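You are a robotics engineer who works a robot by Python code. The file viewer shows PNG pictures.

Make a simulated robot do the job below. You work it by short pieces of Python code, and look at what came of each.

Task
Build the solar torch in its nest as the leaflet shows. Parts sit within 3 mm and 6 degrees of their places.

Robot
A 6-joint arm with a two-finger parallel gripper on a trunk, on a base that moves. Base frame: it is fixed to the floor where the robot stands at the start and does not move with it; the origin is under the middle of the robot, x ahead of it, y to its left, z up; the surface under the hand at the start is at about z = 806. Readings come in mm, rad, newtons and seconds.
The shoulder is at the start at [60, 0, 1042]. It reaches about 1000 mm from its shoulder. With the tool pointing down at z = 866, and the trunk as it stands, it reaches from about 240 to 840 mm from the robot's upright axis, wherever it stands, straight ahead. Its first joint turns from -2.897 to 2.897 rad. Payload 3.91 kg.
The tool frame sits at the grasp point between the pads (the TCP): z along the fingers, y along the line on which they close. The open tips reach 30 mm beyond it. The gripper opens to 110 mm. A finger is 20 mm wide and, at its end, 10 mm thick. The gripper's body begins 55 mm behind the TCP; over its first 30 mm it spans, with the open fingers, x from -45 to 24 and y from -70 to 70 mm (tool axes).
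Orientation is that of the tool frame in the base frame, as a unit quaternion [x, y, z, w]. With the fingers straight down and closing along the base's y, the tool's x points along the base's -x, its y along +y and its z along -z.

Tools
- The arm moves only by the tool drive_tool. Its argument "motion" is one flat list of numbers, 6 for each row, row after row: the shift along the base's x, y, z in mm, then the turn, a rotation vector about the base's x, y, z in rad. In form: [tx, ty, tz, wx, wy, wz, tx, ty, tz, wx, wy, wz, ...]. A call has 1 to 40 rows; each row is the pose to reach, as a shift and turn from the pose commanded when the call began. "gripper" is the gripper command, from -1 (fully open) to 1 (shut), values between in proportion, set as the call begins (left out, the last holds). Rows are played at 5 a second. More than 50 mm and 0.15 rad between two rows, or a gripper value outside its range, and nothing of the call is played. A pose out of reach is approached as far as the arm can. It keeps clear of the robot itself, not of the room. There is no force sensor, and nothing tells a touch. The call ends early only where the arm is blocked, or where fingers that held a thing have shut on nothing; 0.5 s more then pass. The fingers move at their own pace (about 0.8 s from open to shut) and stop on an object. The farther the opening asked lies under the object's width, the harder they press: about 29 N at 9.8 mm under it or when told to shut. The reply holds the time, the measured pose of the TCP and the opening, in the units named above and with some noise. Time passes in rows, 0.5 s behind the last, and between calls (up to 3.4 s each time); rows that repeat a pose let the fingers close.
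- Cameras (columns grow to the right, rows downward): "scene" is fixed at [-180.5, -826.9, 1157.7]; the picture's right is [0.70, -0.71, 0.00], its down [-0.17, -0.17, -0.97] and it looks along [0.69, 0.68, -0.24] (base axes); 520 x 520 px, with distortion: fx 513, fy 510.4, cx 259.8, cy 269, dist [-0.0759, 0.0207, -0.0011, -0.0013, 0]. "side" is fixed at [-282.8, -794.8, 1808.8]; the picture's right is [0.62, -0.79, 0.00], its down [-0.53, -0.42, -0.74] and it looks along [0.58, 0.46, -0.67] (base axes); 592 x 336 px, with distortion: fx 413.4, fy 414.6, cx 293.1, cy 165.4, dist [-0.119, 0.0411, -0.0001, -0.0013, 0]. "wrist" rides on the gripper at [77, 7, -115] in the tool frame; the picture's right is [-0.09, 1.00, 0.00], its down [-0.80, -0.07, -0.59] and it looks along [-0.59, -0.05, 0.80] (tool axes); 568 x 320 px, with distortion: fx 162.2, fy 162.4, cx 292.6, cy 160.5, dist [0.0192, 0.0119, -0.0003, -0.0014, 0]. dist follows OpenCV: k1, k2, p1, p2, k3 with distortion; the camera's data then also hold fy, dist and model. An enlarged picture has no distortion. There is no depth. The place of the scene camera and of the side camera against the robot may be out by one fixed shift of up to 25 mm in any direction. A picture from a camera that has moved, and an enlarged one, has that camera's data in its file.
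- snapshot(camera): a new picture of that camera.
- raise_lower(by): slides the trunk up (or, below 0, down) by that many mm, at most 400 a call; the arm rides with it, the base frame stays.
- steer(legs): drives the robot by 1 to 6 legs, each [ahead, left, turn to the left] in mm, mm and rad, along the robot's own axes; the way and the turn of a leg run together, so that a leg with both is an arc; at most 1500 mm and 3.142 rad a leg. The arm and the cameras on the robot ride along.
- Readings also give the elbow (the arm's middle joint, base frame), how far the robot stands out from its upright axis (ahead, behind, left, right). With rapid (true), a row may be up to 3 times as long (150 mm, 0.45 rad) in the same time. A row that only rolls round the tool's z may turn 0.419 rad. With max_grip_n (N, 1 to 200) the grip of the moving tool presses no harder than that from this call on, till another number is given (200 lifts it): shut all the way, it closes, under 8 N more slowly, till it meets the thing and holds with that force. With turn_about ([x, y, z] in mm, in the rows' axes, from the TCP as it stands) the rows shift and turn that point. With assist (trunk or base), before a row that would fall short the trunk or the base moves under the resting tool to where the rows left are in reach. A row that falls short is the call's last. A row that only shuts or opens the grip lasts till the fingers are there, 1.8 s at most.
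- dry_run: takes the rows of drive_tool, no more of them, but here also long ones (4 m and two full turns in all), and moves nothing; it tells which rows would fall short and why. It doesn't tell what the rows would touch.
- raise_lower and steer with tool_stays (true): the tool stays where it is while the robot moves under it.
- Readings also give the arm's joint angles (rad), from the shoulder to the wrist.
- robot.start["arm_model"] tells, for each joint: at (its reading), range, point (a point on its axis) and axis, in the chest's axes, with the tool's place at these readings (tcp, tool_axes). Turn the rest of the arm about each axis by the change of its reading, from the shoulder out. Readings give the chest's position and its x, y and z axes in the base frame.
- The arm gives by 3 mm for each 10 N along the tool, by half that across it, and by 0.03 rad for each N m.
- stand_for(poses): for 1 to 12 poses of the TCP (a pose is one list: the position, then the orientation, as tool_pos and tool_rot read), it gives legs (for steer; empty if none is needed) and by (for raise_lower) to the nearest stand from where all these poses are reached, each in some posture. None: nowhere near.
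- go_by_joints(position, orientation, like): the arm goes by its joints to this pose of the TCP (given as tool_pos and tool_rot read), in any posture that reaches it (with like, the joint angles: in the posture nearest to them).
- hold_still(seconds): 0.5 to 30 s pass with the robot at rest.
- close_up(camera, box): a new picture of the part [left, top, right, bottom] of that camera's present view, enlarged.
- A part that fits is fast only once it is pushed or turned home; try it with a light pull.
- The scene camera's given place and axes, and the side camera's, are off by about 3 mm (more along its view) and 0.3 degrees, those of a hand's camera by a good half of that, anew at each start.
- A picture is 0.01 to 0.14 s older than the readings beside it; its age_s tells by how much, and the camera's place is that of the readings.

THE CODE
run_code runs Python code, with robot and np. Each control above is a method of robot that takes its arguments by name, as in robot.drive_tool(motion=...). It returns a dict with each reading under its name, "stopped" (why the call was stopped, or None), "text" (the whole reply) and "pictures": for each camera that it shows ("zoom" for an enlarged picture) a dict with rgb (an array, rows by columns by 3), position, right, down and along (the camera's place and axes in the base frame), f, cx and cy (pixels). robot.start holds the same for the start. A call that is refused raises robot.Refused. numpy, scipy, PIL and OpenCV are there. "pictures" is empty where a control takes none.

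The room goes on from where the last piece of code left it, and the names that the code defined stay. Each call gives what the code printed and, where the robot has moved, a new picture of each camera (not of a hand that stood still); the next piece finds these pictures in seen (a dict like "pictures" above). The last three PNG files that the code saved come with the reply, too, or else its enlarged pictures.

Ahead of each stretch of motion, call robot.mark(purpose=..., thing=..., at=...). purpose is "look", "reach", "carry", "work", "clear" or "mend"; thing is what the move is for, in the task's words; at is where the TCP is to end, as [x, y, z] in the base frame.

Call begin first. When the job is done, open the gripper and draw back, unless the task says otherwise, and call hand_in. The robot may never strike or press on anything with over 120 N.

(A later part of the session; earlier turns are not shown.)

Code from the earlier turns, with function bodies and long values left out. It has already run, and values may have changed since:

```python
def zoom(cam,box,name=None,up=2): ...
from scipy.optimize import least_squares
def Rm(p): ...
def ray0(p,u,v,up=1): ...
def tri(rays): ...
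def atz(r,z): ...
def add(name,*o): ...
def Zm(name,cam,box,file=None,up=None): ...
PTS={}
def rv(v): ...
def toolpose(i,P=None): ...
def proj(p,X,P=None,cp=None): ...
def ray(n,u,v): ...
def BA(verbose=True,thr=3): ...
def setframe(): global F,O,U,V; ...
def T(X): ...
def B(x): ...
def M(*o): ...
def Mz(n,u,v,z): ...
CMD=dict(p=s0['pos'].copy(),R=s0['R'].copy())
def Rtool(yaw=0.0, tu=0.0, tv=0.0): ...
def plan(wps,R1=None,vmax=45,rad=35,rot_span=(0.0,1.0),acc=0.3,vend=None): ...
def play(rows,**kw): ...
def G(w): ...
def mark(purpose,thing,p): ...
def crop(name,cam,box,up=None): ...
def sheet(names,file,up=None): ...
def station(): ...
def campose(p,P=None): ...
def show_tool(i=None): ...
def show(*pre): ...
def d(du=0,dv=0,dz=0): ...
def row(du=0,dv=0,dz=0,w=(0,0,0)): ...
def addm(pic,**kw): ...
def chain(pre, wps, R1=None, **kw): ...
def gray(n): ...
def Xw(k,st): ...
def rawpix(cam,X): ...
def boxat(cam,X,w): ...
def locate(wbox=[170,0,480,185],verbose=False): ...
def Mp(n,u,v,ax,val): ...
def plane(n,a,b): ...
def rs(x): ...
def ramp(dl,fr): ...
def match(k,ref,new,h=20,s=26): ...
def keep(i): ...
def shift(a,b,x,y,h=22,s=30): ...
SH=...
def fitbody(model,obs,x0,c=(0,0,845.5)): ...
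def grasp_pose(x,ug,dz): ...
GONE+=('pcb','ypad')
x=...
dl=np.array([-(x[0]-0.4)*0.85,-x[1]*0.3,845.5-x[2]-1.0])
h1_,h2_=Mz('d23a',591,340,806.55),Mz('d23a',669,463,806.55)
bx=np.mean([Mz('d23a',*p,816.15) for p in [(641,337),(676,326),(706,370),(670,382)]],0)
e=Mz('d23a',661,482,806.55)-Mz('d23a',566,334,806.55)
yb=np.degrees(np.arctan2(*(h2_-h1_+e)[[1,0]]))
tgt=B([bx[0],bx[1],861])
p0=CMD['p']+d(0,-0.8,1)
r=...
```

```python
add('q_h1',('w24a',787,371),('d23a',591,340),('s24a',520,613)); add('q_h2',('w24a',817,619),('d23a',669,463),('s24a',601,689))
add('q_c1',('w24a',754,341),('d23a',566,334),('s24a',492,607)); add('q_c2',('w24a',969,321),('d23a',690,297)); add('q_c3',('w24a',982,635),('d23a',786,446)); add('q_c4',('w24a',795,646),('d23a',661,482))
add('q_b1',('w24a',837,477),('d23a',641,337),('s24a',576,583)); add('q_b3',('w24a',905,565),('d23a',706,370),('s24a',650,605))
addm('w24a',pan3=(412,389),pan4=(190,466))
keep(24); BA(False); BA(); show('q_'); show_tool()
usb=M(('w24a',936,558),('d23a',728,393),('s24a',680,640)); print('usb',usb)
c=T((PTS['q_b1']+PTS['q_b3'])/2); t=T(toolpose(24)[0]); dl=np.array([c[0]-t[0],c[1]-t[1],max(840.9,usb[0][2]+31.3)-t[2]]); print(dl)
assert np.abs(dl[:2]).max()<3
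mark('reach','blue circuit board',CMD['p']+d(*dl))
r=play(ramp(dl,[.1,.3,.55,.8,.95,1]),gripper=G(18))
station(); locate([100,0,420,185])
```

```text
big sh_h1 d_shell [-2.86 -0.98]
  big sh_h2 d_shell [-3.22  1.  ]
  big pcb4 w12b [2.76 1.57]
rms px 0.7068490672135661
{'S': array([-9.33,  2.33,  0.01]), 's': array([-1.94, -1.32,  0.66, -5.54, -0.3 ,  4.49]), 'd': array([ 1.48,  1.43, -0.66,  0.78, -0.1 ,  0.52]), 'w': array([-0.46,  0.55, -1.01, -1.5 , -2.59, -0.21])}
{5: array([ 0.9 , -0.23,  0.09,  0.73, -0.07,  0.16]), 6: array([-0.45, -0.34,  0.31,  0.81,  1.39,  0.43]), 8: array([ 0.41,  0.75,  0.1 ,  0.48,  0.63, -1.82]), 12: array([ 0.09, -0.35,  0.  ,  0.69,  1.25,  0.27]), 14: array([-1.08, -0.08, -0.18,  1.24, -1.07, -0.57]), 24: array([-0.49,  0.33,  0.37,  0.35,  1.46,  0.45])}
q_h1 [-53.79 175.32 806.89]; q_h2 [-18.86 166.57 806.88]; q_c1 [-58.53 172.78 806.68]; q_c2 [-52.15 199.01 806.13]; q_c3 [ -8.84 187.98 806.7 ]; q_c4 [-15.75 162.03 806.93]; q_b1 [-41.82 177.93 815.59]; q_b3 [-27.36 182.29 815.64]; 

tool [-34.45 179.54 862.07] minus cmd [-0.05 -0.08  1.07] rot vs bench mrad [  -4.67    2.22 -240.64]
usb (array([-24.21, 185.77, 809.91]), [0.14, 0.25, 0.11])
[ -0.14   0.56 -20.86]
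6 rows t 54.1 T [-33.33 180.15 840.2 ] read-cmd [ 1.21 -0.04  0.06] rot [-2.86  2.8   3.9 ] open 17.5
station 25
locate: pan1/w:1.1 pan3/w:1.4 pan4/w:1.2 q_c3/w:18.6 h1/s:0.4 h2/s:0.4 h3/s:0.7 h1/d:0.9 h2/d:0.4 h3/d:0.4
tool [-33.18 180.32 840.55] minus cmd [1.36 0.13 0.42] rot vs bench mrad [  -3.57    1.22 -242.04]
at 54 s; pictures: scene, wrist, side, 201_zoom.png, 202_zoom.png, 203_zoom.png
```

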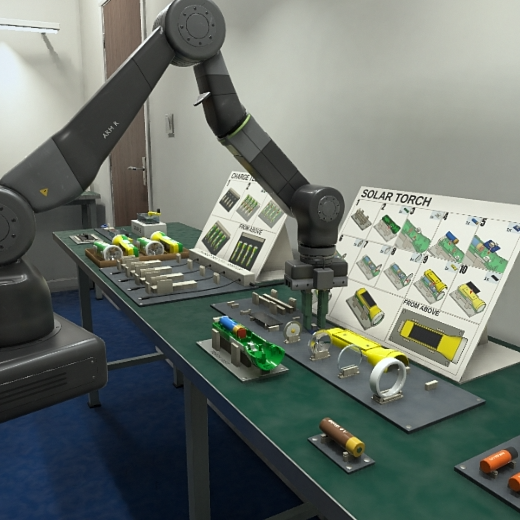

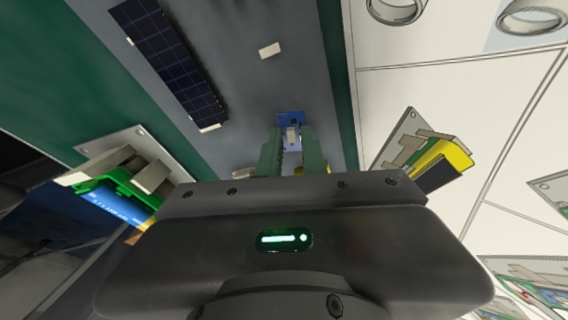

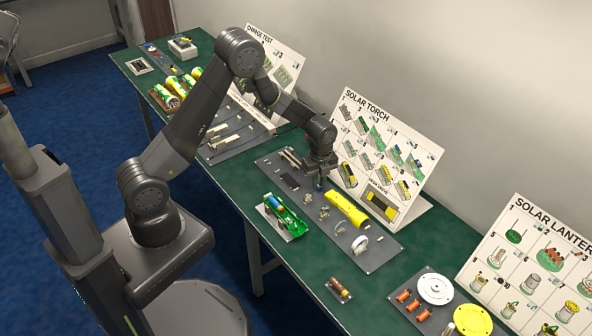

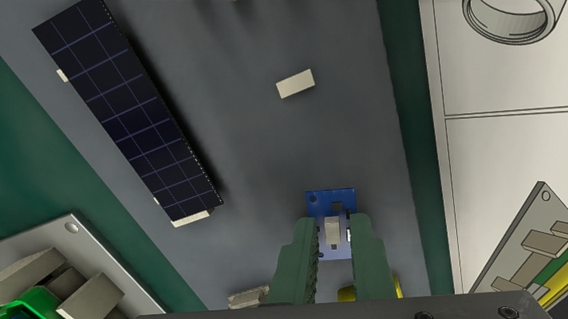

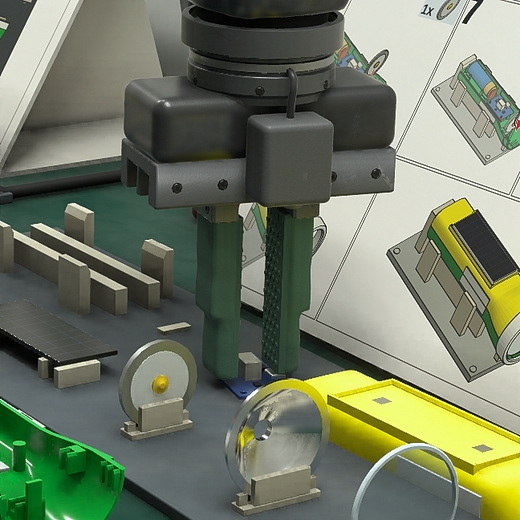

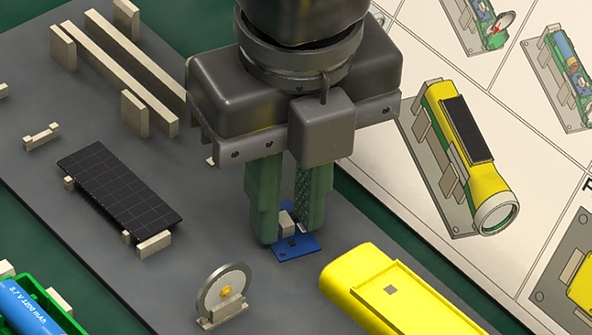

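```python
r=play([row(0,-0.2,0.2)]*4,gripper=1,max_grip_n=22)
assert 4<r['opening']<10
p0=CMD['p'].copy(); tgt=B([37.2,-0.6,884.0])
mark('carry','blue circuit board',B([37.4,-0.7,876.4]))
r=play(plan([p0+d(0,0,75),tgt+d(0,0,36),tgt],Rtool(),rad=[30,28],rot_span=(0.2,0.85),acc=0.25))
station(); GONE+=('q_',); locate()
Zm('w26a','wrist',[238,105,345,165],'a.png',3)
Zm('s26a','scene',[215,300,285,370],'b.png')
Zm('d26a','side',[250,195,320,235],'c.png',2)
```

```text
4 rows t 55.7 T [-35.02 179.48 842.2 ] read-cmd [-0.48 -0.51  1.86] rot [1.4  1.43 3.9 ] open 7.1
11 rows t 58.3 T [ 37.94  -1.04 886.2 ] read-cmd [ 0.74 -0.44  2.2 ] rot [-1.22 -1.59 -0.17] open 7.1
station 26
locate: C/w:0.7 p1b/w:5.1 p2a/w:2.2 p2b/w:0.8 p3a/w:1.6 p3b/w:0.5 p4a/w:0.4 p4b/w:0.7 h1/s:0.4 h2/s:0.4 h3/s:0.5 h1/d:0.4 h2/d:0.8 h3/d:1.7
tool [ 37.43  -0.01 885.91] minus cmd [0.23 0.59 1.91] rot vs bench mrad [-0.79 -0.17 -0.65]
at 58 s; pictures: scene, wrist, side, a.png, b.png, c.png
```

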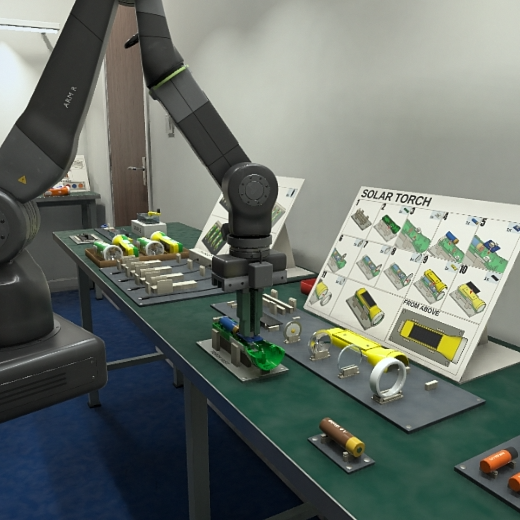

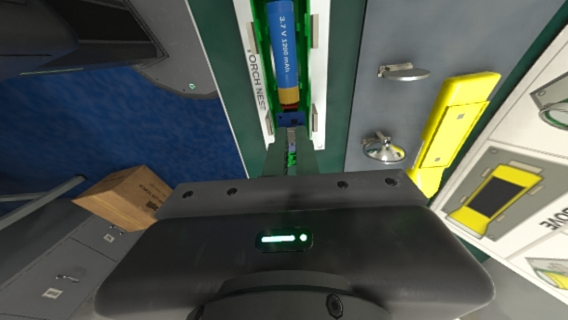

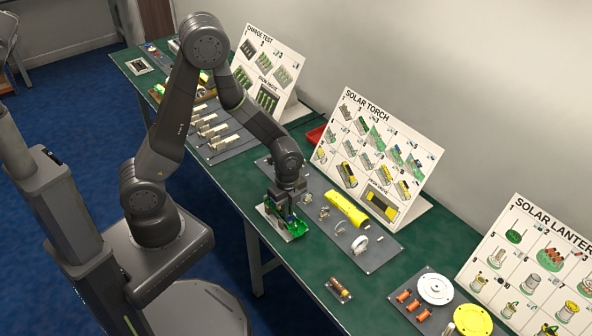

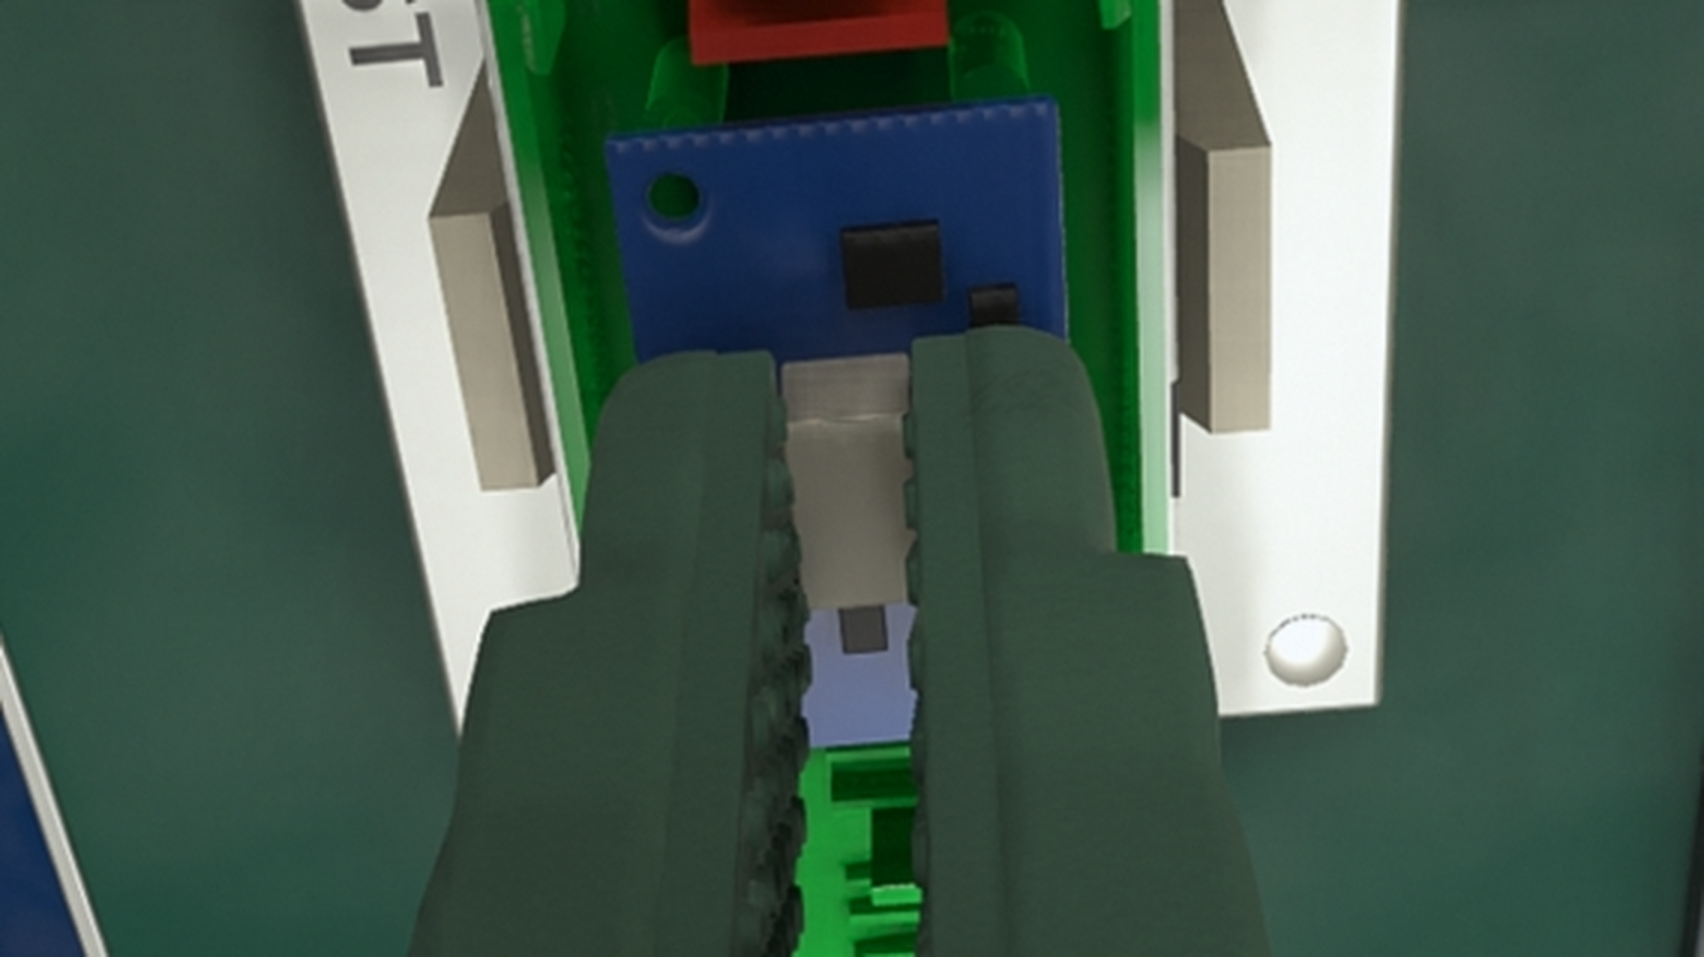

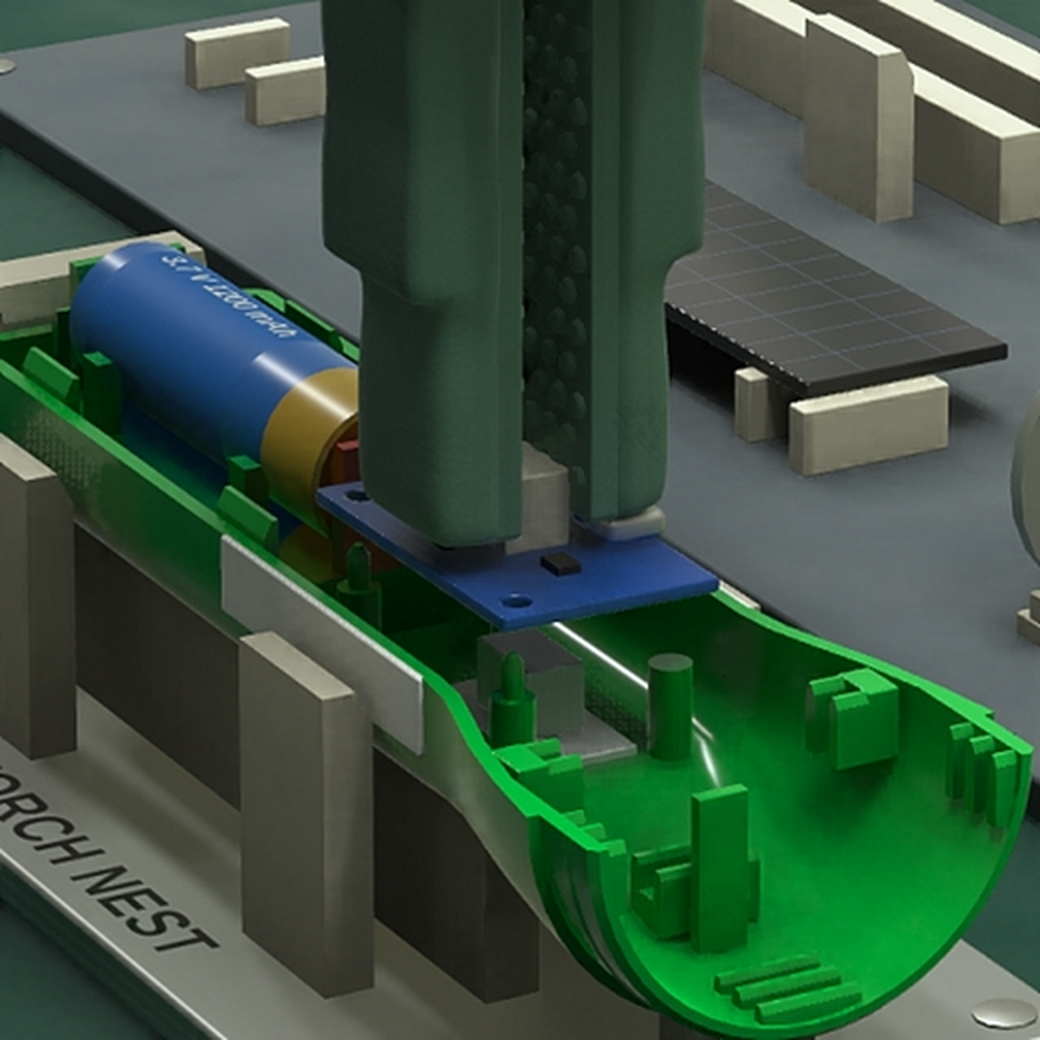

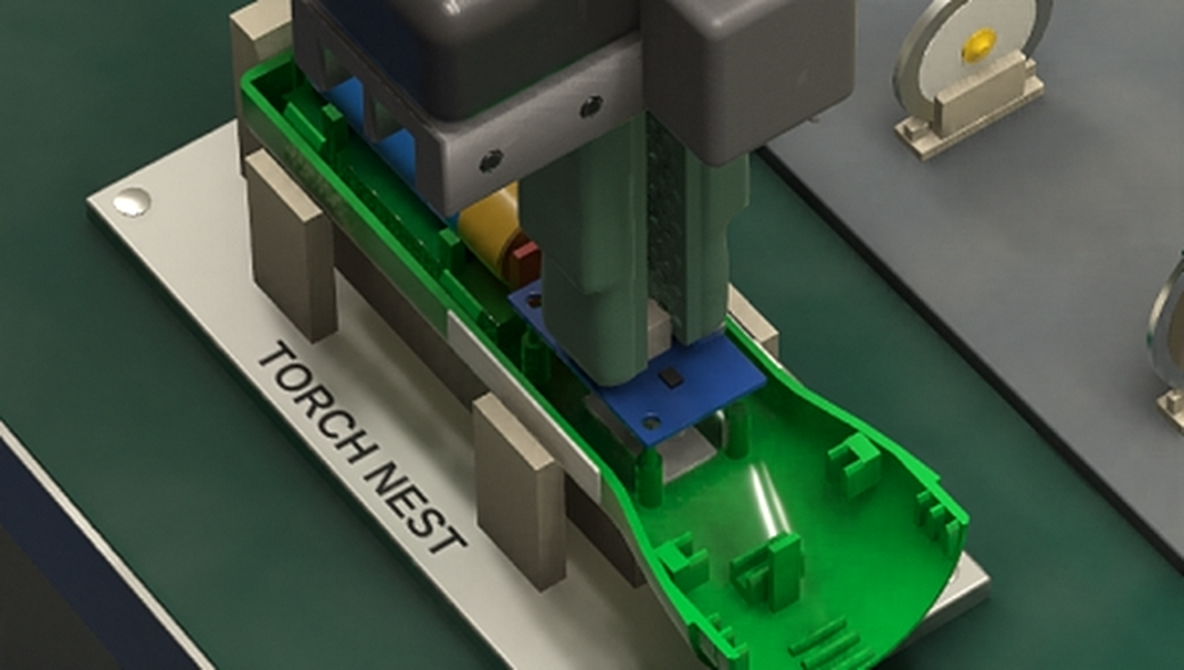

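```python
print('hole1',M(('w26a',675,202),('s26a',358,495),('d26a',535,300)),'hole2',M(('s26a',516,600),('d26a',651,422)))
print('pin1',Mz('s26a',359,543,846.25),'pin2',Mz('s26a',513,650,846.25),'post2',Mz('s26a',670,662,841.0))
print('red',Mz('w26a',692,65,855),Mz('w26a',948,43,855), 'post bases',Mz('w26a',690,70,831),Mz('w26a',986,47,831))
print('edge',Mz('w26a',606,137,852.1),Mz('w26a',1057,96,852.1),Mz('w26a',860,745,852.1))
print('ref red',Mz('w10a',459,228,855),Mz('w10a',623,216,855),Mz('w10a',649,243,841),Mz('w10a',452,255,841))
```

```text
hole1 (array([ 19.34,  -9.58, 852.31]), [0.32, 0.37, 0.12]) hole2 (array([ 55.29,  -9.6 , 852.34]), [0.06, 0.06])
pin1 [ 18.71  -9.56 846.25] pin2 [ 54.38  -9.55 846.25] post2 [ 54.56   9.89 841.  ]
red [ 10.46  -6.96 855.  ] [ 10.49   7.72 855.  ] post bases [ 18.89  -9.53 831.  ] [ 19.09  10.22 831.  ]
edge [ 15.27 -12.9  852.1 ] [ 15.16  13.89 852.1 ] [ 59.67  -1.78 852.1 ]
ref red [ 11.51  -7.72 855.  ] [ 11.68   6.75 855.  ] [ 20.42   9.16 841.  ] [ 19.96 -10.37 841.  ]
at 58 s; pictures: none, as the robot has not moved
```

```python
dl=(-0.8,0.2,-10.2)
mark('carry','blue circuit board',CMD['p']+d(*dl))
r=play([row(dl[0],dl[1],dl[2]*f) for f in [.12,.32,.55,.8,1]])
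station(); locate()
Zm('w27a','wrist',[238,105,345,165],'a.png',2)
Zm('s27a','scene',[215,300,285,370],'b.png')
```

```text
5 rows t 59.5 T [ 36.4    0.82 877.4 ] read-cmd [0.   1.22 3.6 ] rot [ 0.37 -2.8  -0.17] open 7.1
station 27
locate: C/w:0.8 p1b/w:3.1 p2a/w:1.8 p3a/w:1.8 p3b/w:0.2 p4a/w:0.4 p4b/w:0.4 h1/s:0.6 h2/s:0.3 h3/s:0.7 h1/d:0.6 h2/d:1.0 h3/d:2.1
tool [ 36.84   0.31 876.52] minus cmd [0.44 0.71 2.72] rot vs bench mrad [ 1.01 -2.54 -0.05]
at 60 s; pictures: scene, wrist, side, a.png, b.png
```

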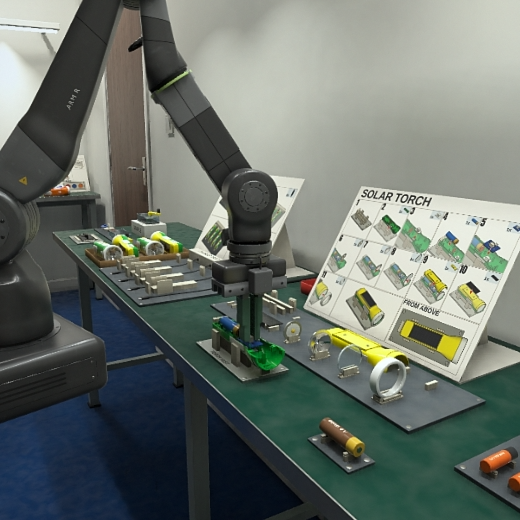

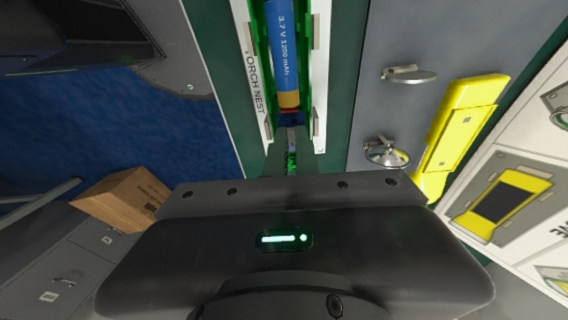

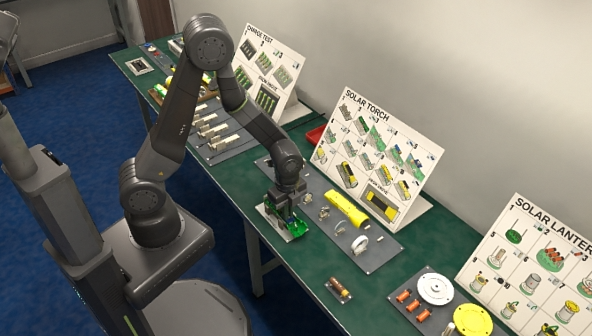

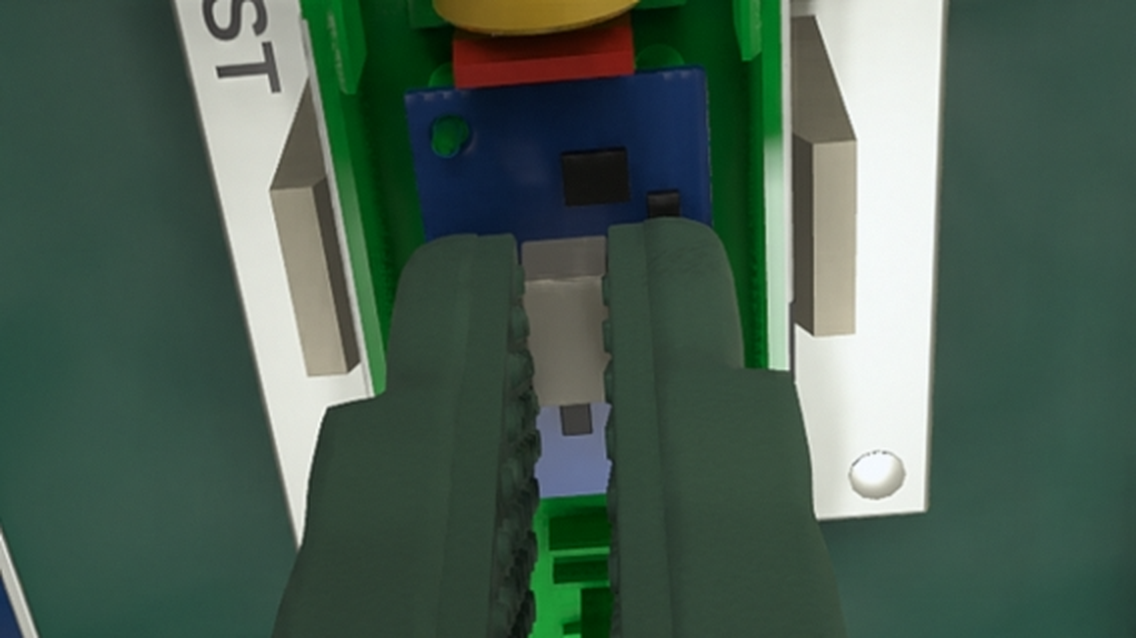

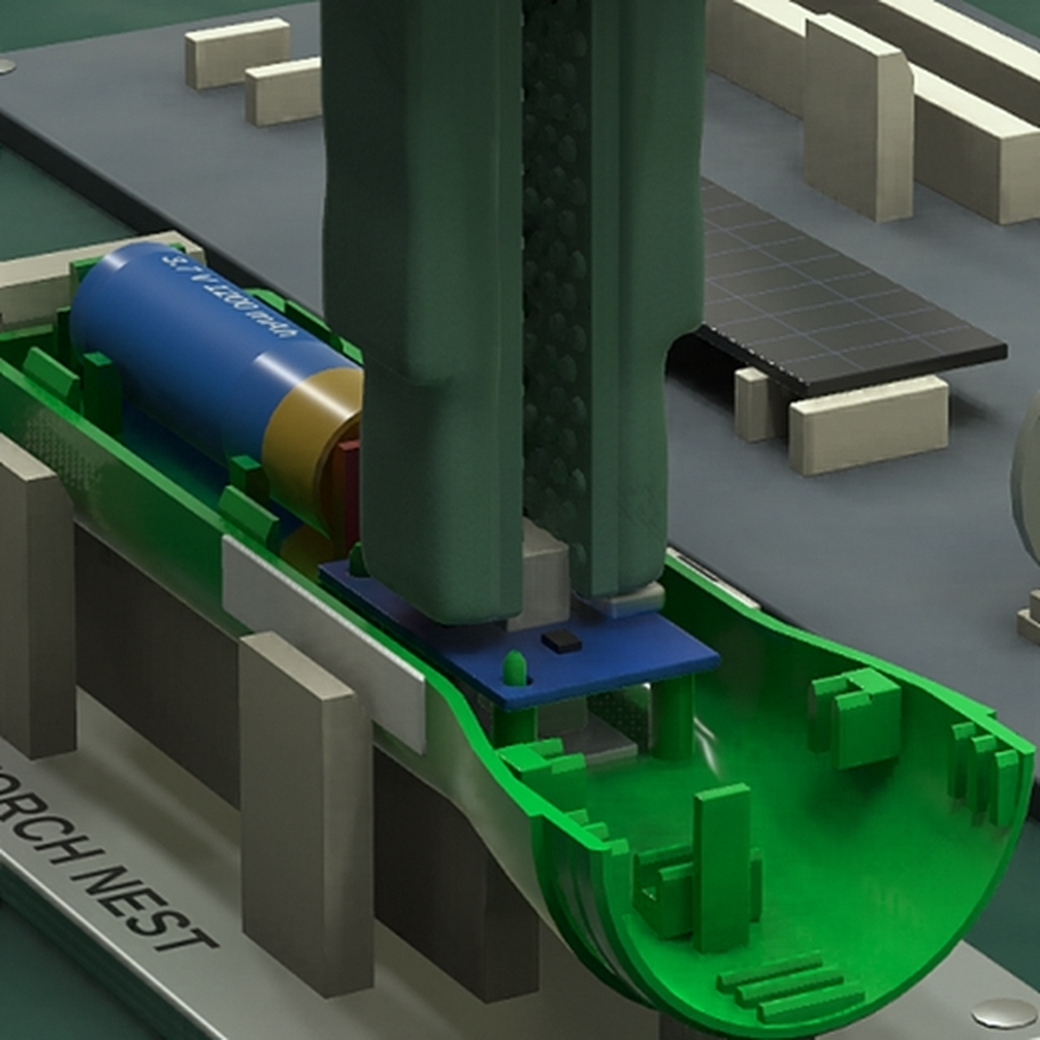

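```python
mark('work','blue circuit board',CMD['p']+d(0,0,2))
r=play([row(0,0,-2),row(0,0,-3.8)])
station(); locate()
Zm('s28a','scene',[215,300,285,370])
print('board',shift('s27a','s28a',562,642),shift('s27a','s28a',700,660,16),'shell',shift('s27a','s28a',720,800))
def circle(obs,x0,fixyaw=True):
    # obs: (picture,u,v,du): rim points of the circle lying du along the axis from the centre plane
    def res(x):
        out=[]
        for n,u,v,f in obs:
            p=Mp(n,u,v,0,x[0]+f*x[4]); a=np.arctan2(p[2]-x[2],p[1]-x[1])+np.linspace(-.5,.5,201)
            C=proj(n,B(np.c_[np.full_like(a,x[0]+f*x[4]),x[1]+x[3]*np.cos(a),x[2]+x[3]*np.sin(a)]))
            j=int(np.clip(np.argmin(np.linalg.norm(C-[u,v],axis=1)),1,199)); t=C[j+1]-C[j-1]; t/=np.linalg.norm(t); e=np.array([u,v])-C[j]
            out.append(t[0]*e[1]-t[1]*e[0])
        return out
    s=least_squares(res,x0,diff_step=1e-5,loss='soft_l1',f_scale=2); print('u v z r thick',s.x,'res',np.round(s.fun,1)); return s.x
LED=circle([('s_mid',263,285,.5),('s_mid',190,194,.5),('s_mid',61,330,.5),('s_mid',85,400,.5),('s_mid',240,360,.5),('s_mid',45,325,-.5),('s_mid',165,189,-.5),('s_mid',80,231,-.5),
 ('d_mid',402,255,.5),('d_mid',237,335,-.5),('d_mid',345,218,-.5),('d_mid',278,254,-.5),
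 ('w4a',1490,602,.5),('w4a',1490,587,-.5),('w4a',1593,560,-.5),('w4a',1353,548,-.5),('w8a',1430,421,.5),('w8a',1430,402,-.5),('w8a',1559,380,-.5)],[-5,112,826,19,3])
REF=circle([('s_mid',637,420,.5),('s_mid',540,300,.5),('s_mid',354,490,.5),('s_mid',345,485,-.5),('s_mid',520,296,-.5),('s_mid',400,361,-.5),('s_mid',605,532,.5),
 ('w12b',1480,635,.5),('w12b',1338,560,.5),('w12b',1650,322,.5),('w8a',1340,866,.5),('w8a',1446,815,.5),('w8a',1207,787,-.5)],[80,112,832,24,2])
LEN=circle([('s_mid',1000,610,.5),('s_mid',712,700,.5),('s_mid',698,700,-.5),('s_mid',885,480,-.5),('s_mid',765,545,-.5),('s_mid',965,730,.5),
 ('d_mid',1000,755,.5),('d_mid',786,890,-.5),('d_mid',955,703,-.5),('d_mid',850,760,-.5),('w12b',1270,345,-.5),('w12b',1250,350,.5),('w12b',1055,599,-.5),('w12b',1190,266,-.5),('w12b',972,530,.5),('w12b',1180,534,-.5)],[155,112,832,24,2])
BEZ=circle([('s_end',101,480,-.5),('s_end',170,299,-.5),('s_end',290,227,-.5),('s_end',476,395,.5),('s_end',420,562,.5),('s_end',270,645,.5),
 ('d_end',547,460,-.5),('d_end',630,305,-.5),('d_end',755,227,-.5),('d_end',849,320,.5),('d_end',640,544,.5),('d_end',790,435,.5),
 ('w12b',744,215,-.5),('w12b',700,420,-.5),('w12b',650,532,-.5),('w12b',497,505,.5),('w12b',550,230,.5),('w12b',592,577,-.5),('w12b',710,141,-.5)],[230,112,838,31,16])
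Zm('s28b','scene',[245,335,295,385],'a.png'); Zm('d28b','side',[280,210,320,233],'b.png',2)
```

```text
2 rows t 60.1 T [ 36.4    0.82 877.4 ] read-cmd [0.   1.22 7.4 ] rot [ 0.37 -2.8  -0.17] open 7.1
station 28
locate: C/w:0.5 p1b/w:3.0 p2a/w:2.1 p3a/w:1.8 p3b/w:0.2 p4a/w:0.3 p4b/w:0.5 h1/s:0.4 h2/s:0.4 h3/s:1.0 h1/d:0.5 h2/d:0.6 h3/d:0.9
tool [ 36.81   0.18 876.37] minus cmd [0.41 0.58 6.37] rot vs bench mrad [ 4.25 -3.03  0.38]
board (-1, 1, 0.99) (-1, 0, 1.0) shell (0, 0, 0.99)
u v z r thick [ -2.18 110.1  828.39  18.31   2.97] res [ 0.1 -2.9 -3.  -2.6 -0.9  2.1 -4.   1.9  0.6  0.2 -1.4  2.5  1.  -1.  -1.3 -4.7  0.7 -0.6 -1.5]
u v z r thick [ 81.37 110.45 832.73  24.18   1.38] res [ 0.7 -1.2 -1.1  2.1 -0.9 -0.9 -2.3  1.3 -0.4  0.2 -1.7 -2.3 -0.5]
u v z r thick [156.74 111.15 833.08  23.52   2.62] res [ 0.2 -0.4  0.3 -0.9 -5.2 -2.4  0.3 -1.4  0.7  1.8  1.3 -1.3  5.   9.  -0.6 -0.2]
u v z r thick [242.63 109.24 837.98  28.71  12.85] res [ 0.9 -0.2 -2.4 -0.4  2.8 -5.5 -0.6  1.8  3.   0.   0.9 -0.7  3.1 -4.  -2.1  0.9 -1.3  0.9  0.2]
at 60 s; pictures: scene, wrist, side, a.png, b.png
```

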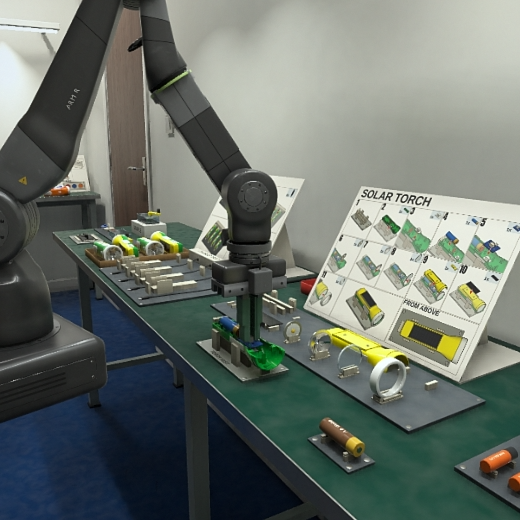

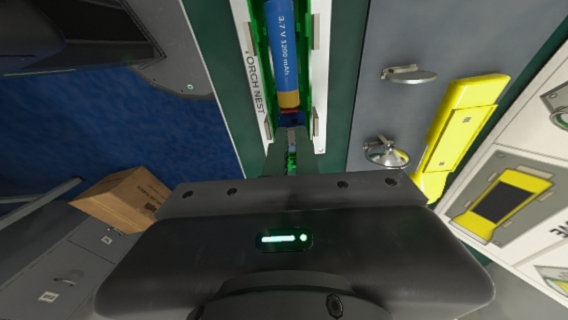

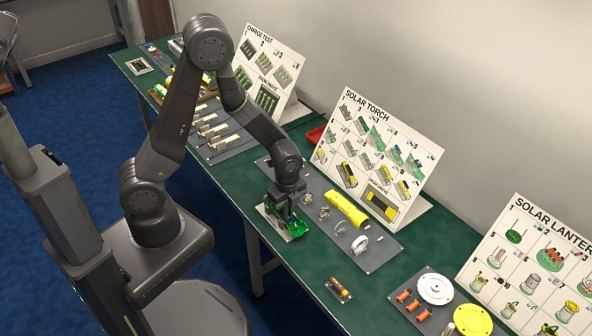

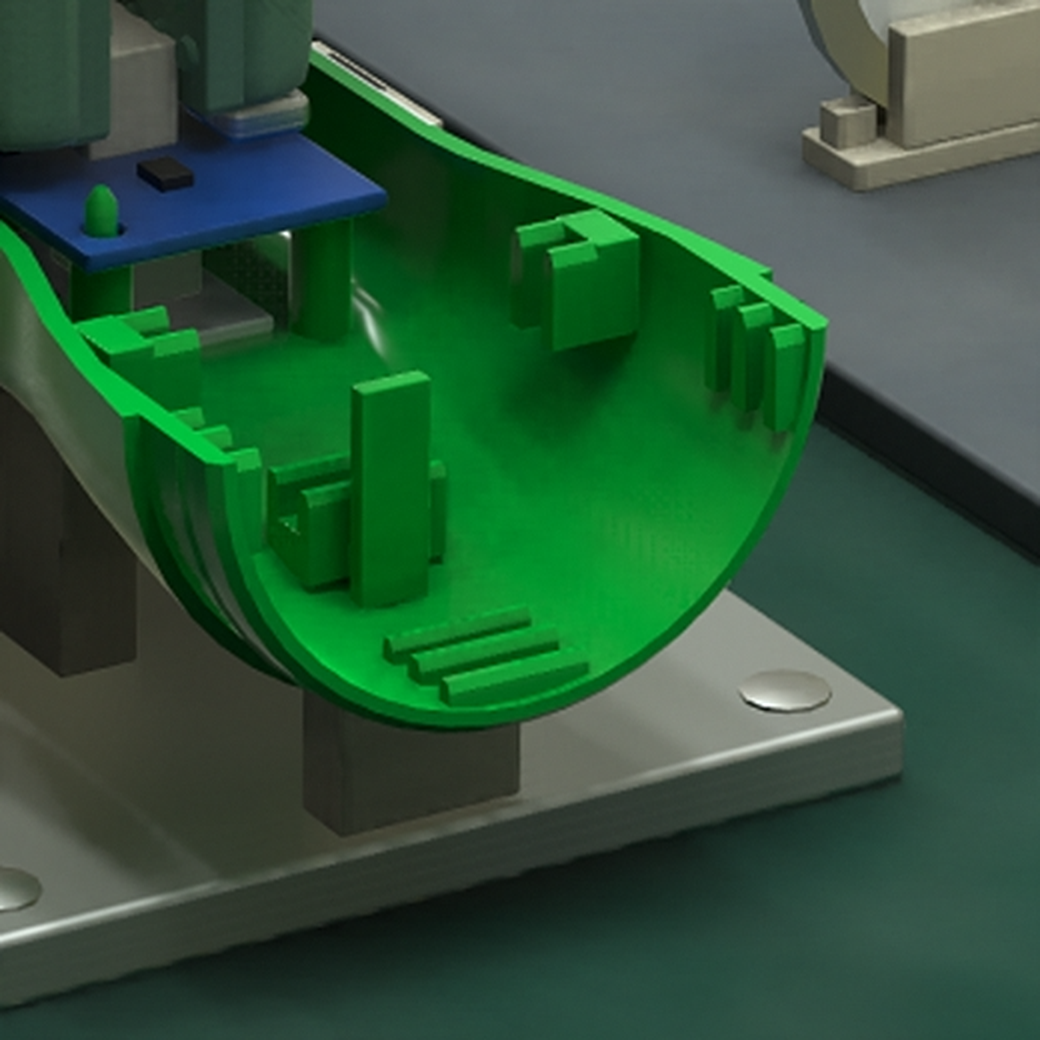

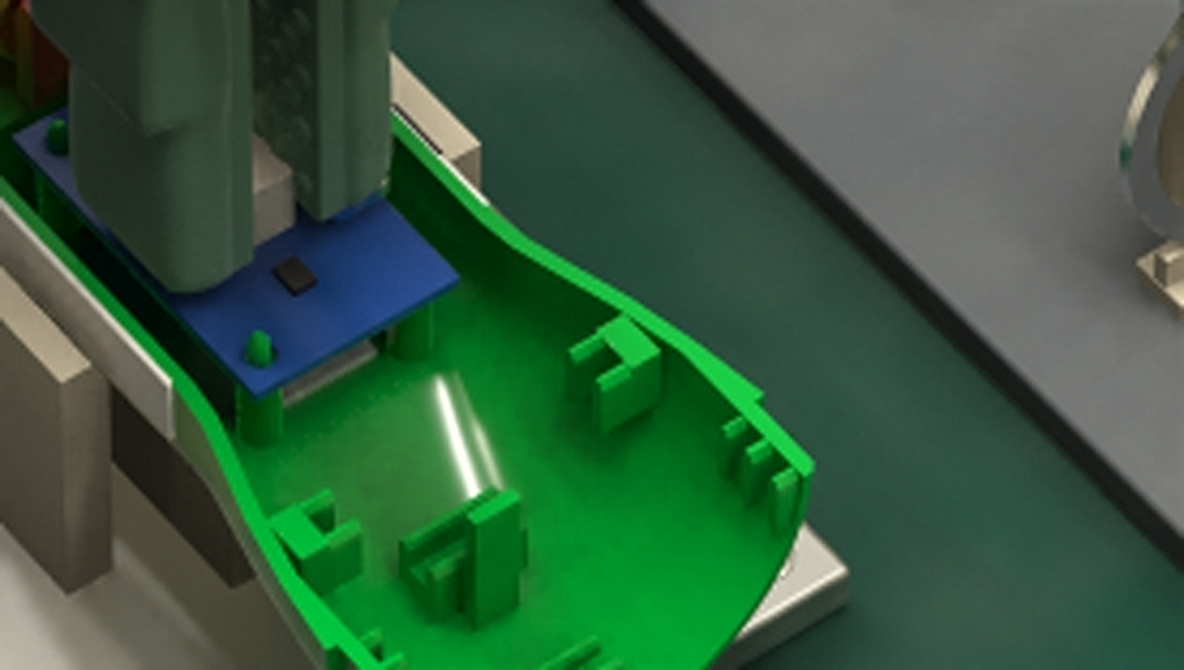

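```python
pin2=M(('s28b',101,184),('d28b',258,330)); print('pin2',pin2)
off=np.array([54.6,-9.45,846.25])-T(PTS['sh_pin2'])
def M3(s,dd,w):
    o,d_=ray('w1d',*w); X,e=tri([ray('s28b',*s),ray('d28b',*dd),(o+F@off,d_)]); return T(X),e
print('blk tail-far',M3((597,209),(622,314),(1142,718)),'head-far',M3((640,234),(662,350),(1146,777)),'head-near',M3((600,245),(630,368),(1102,779)))
print('near blk head-in',M3((156,343),(334,538),(632,812)))
print('post top',M3((429,376),(521,497),(899,772)),M3((364,390),(476,525),(831,775)))
print('far ribs',M(('s28b',712,291),('d28b',725,429)),M(('s28b',740,307),('d28b',747,451)),M(('s28b',772,328),('d28b',773,479)))
print('far ribs by v',[Mp('s28b',*p,1,24.9) for p in [(738,286),(768,302),(800,323)]],[Mz('s28b',*p,845.2) for p in [(712,291),(740,307),(772,328)]])
print('w ribs',[Mz('w1d',*p,835.7)+off for p in [(1135,884),(590,919),(1204,879),(546,921),(1050,735),(1053,775)]])
print('bottom ribs',[Mp('s28b',*p,1,-6.7) for p in [(388,637),(413,657),(445,680)]],[Mp('s28b',*p,1,7.1) for p in [(527,607),(556,627),(587,648)]])
print('lip',M(('s28b',828,327),('d28b',815,467)),Mz('s28b',828,327,845.5),Mz('s28b',207,464,845.5),'step',Mz('s28b',774,272,845.5),Mz('s28b',124,416,845.5))
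```

```text
pin2 (array([ 54.45,  -9.25, 846.17]), [0.11, 0.11])
blk tail-far (array([ 74.5 ,  23.28, 844.75]), [0.06, 0.05, 0.06]) head-far (array([ 80.7 ,  23.55, 844.8 ]), [0.12, 0.18, 0.07]) head-near (array([ 80.63,  19.8 , 844.64]), [0.07, 0.16, 0.09])
near blk head-in (array([ 80.6 , -18.92, 844.89]), [0.19, 0.34, 0.18])
post top (array([ 83.43,   3.2 , 838.44]), [0.14, 0.13, 0.02]) (array([ 83.42,  -2.58, 838.35]), [0.19, 0.2, 0.1])
far ribs (array([ 93.19,  22.25, 845.04]), [0.11, 0.11]) (array([ 96.91,  22.32, 845.09]), [0.04, 0.04]) (array([101.44,  22.25, 845.08]), [0.01, 0.01])
far ribs by v [array([ 92.48,  24.9 , 844.62]), array([ 96.73,  24.9 , 844.89]), array([101.22,  24.9 , 844.85])] [array([ 93.49,  21.93, 845.2 ]), array([ 97.12,  22.15, 845.2 ]), array([101.68,  22.12, 845.2 ])]
w ribs [array([ 91.45,  22.42, 845.64]), array([ 91.35, -23.88, 845.64]), array([ 91.4 ,  28.22, 845.64]), array([ 91.25, -27.64, 845.64]), array([ 74.9 ,  15.68, 845.64]), array([ 79.08,  15.82, 845.64])]
bottom ribs [array([ 94.11,  -6.7 , 823.59]), array([ 97.8 ,  -6.7 , 823.46]), array([102.48,  -6.7 , 823.51])] [array([ 91.39,   7.1 , 821.83]), array([ 95.62,   7.1 , 821.89]), array([100.11,   7.1 , 821.99])]
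lip (array([102.4 ,  26.82, 844.59]), [0.14, 0.14]) [104.17  25.5  845.5 ] [103.15 -27.37 845.5 ] step [ 93.29  27.6  845.5 ] [ 92.67 -28.47 845.5 ]
at 60 s; pictures: none, as the robot has not moved
```

```python
tgt=B([-2.3,110.1,856.8])
mark('reach','LED disc',tgt)
p0=CMD['p']+d(0,0,5.4)
r=play(chain([row(0,0,5.4)]*4,[p0+d(0,0,42),tgt+d(0,0,58),tgt],Rtool(),rad=[24,26],acc=0.25),gripper=G(48))
station(); locate([100,0,420,185])
Zm('w29a','wrist',[225,100,360,176],'a.png',2)
Zm('s29a','scene',[220,285,320,385],'b.png')
```

```text
13 rows t 63.2 T [ -2.6  111.17 856.8 ] read-cmd [-0.3   1.07  0.  ] rot [-1.22 -1.59 -0.17] open 47.8
station 29
locate: A/w:1.0 pan4/w:4.0 h1/s:0.6 h2/s:0.6 h3/s:0.5 h1/d:0.3 h2/d:0.6 h3/d:0.4
tool [ -2.54 111.06 857.03] minus cmd [-0.24  0.96  0.23] rot vs bench mrad [-0.13 -0.34 -1.66]
at 63 s; pictures: scene, wrist, side, a.png, b.png
```

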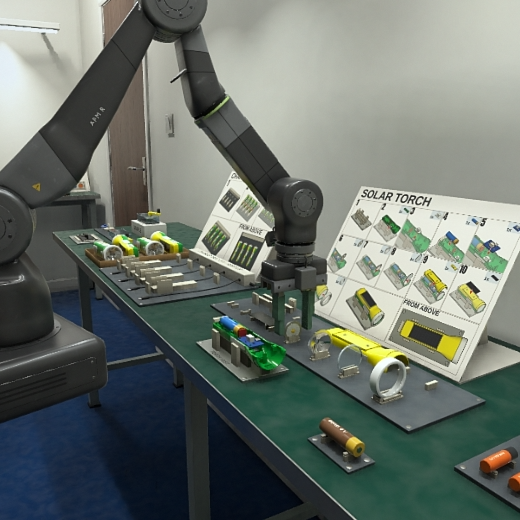

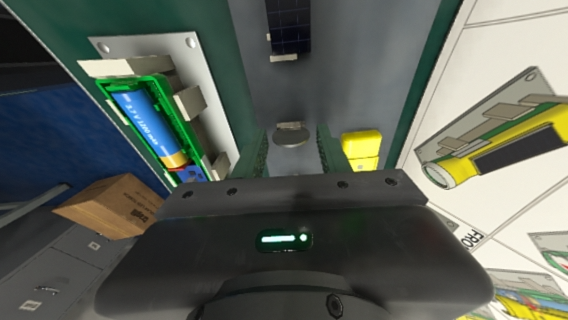

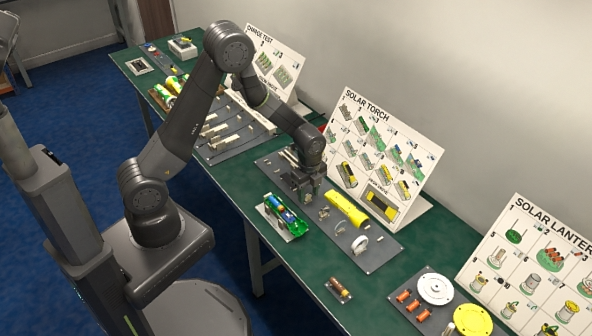

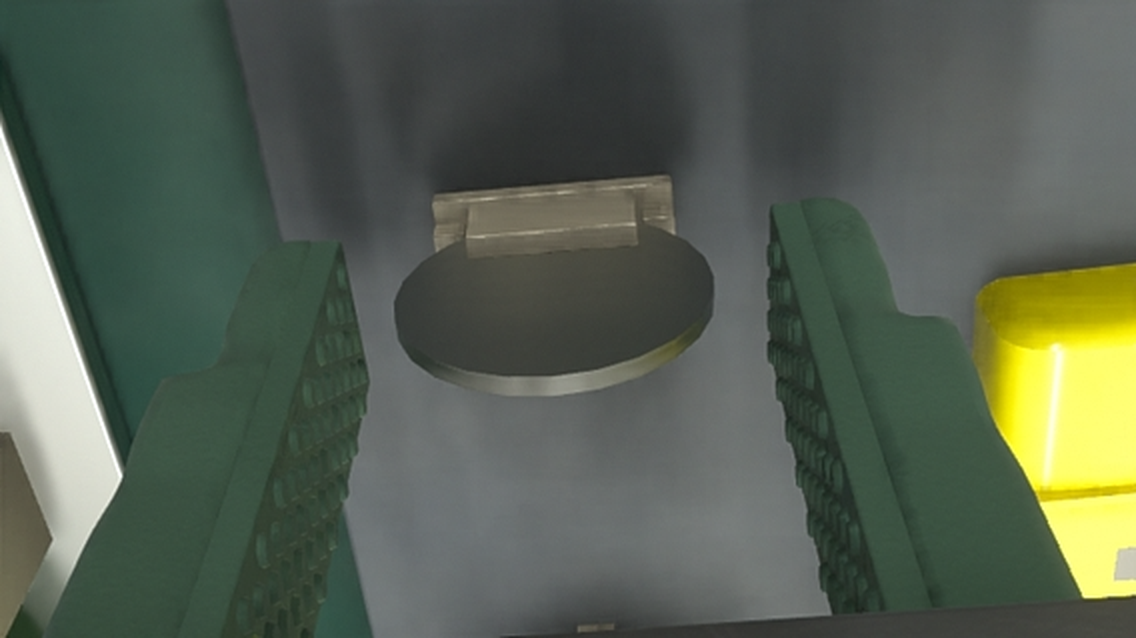

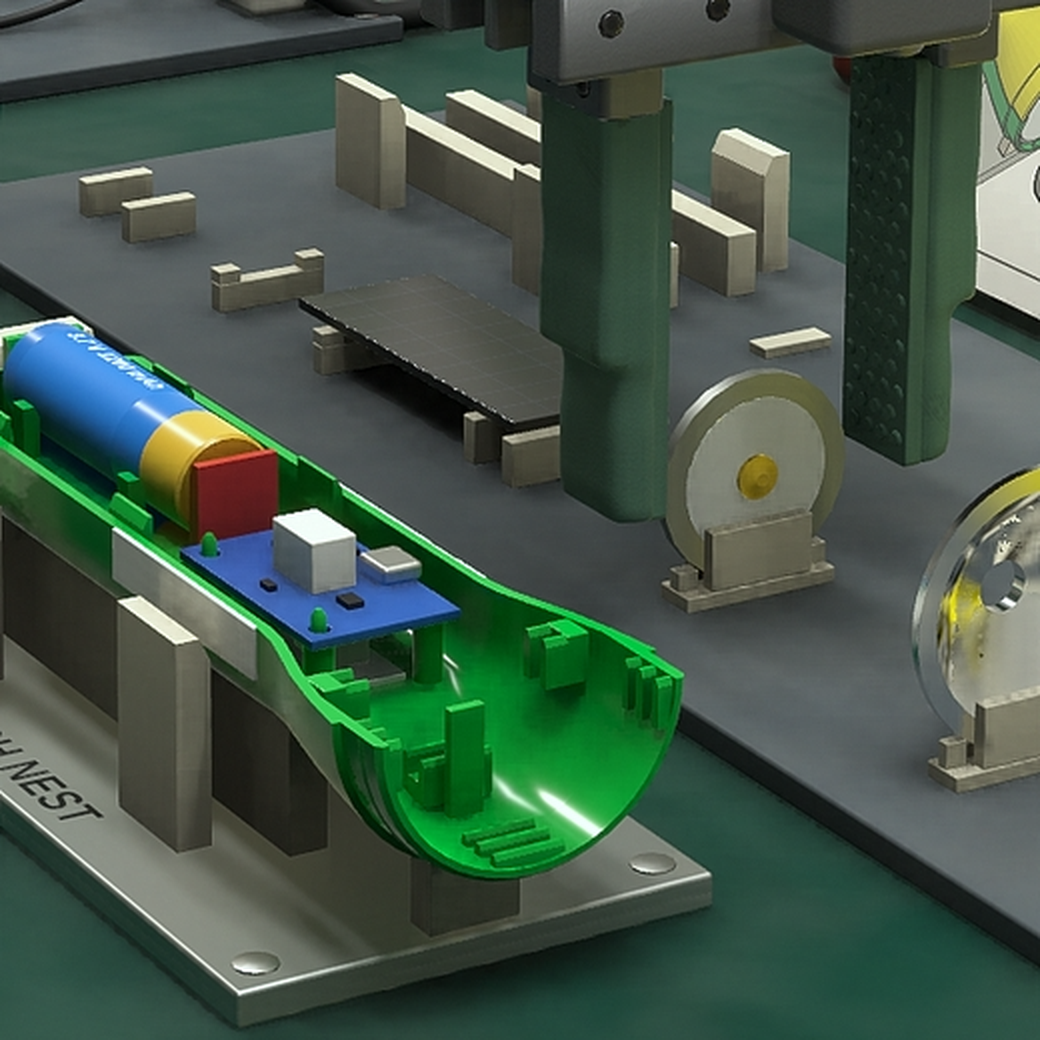

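```python
r=play([row(0.1,-0.7,0)]*4,gripper=1,max_grip_n=16)
assert 33<r['opening']<38.5
p0=CMD['p'].copy(); tgt=B([77.0,0.0,884.5])
mark('carry','LED disc',B([77.3,0.3,874]))
r=play(plan([p0+d(0,0,60),tgt+d(0,0,32),tgt],Rtool(),rad=[26,22],acc=0.25))
station(); locate()
Zm('w30a','wrist',[232,90,352,158],'a.png',3)
Zm('s30a','scene',[235,320,297,382],'b.png')
Zm('d30a','side',[268,202,328,236],'c.png',2)
```

```text
4 rows t 64.7 T [ -3.81 111.05 858.5 ] read-cmd [-1.61  1.65  1.7 ] rot [-3.18  2.43 -0.17] open 36.7
9 rows t 67.0 T [ 77.67  -0.88 885.6 ] read-cmd [ 0.67 -0.88  1.1 ] rot [-4.39  0.84 -0.17] open 36.7
station 30
locate: p2b/w:0.3 p4a/w:9.9 p4b/w:1.0 h1/s:0.2 h2/s:0.5 h3/s:0.1 h1/d:0.7 h2/d:0.9 h3/d:0.6
tool [ 78.06  -0.49 885.7 ] minus cmd [ 1.06 -0.49  1.2 ] rot vs bench mrad [-3.84  0.54 -3.1 ]
at 67 s; pictures: scene, wrist, side, a.png, b.png, c.png
```

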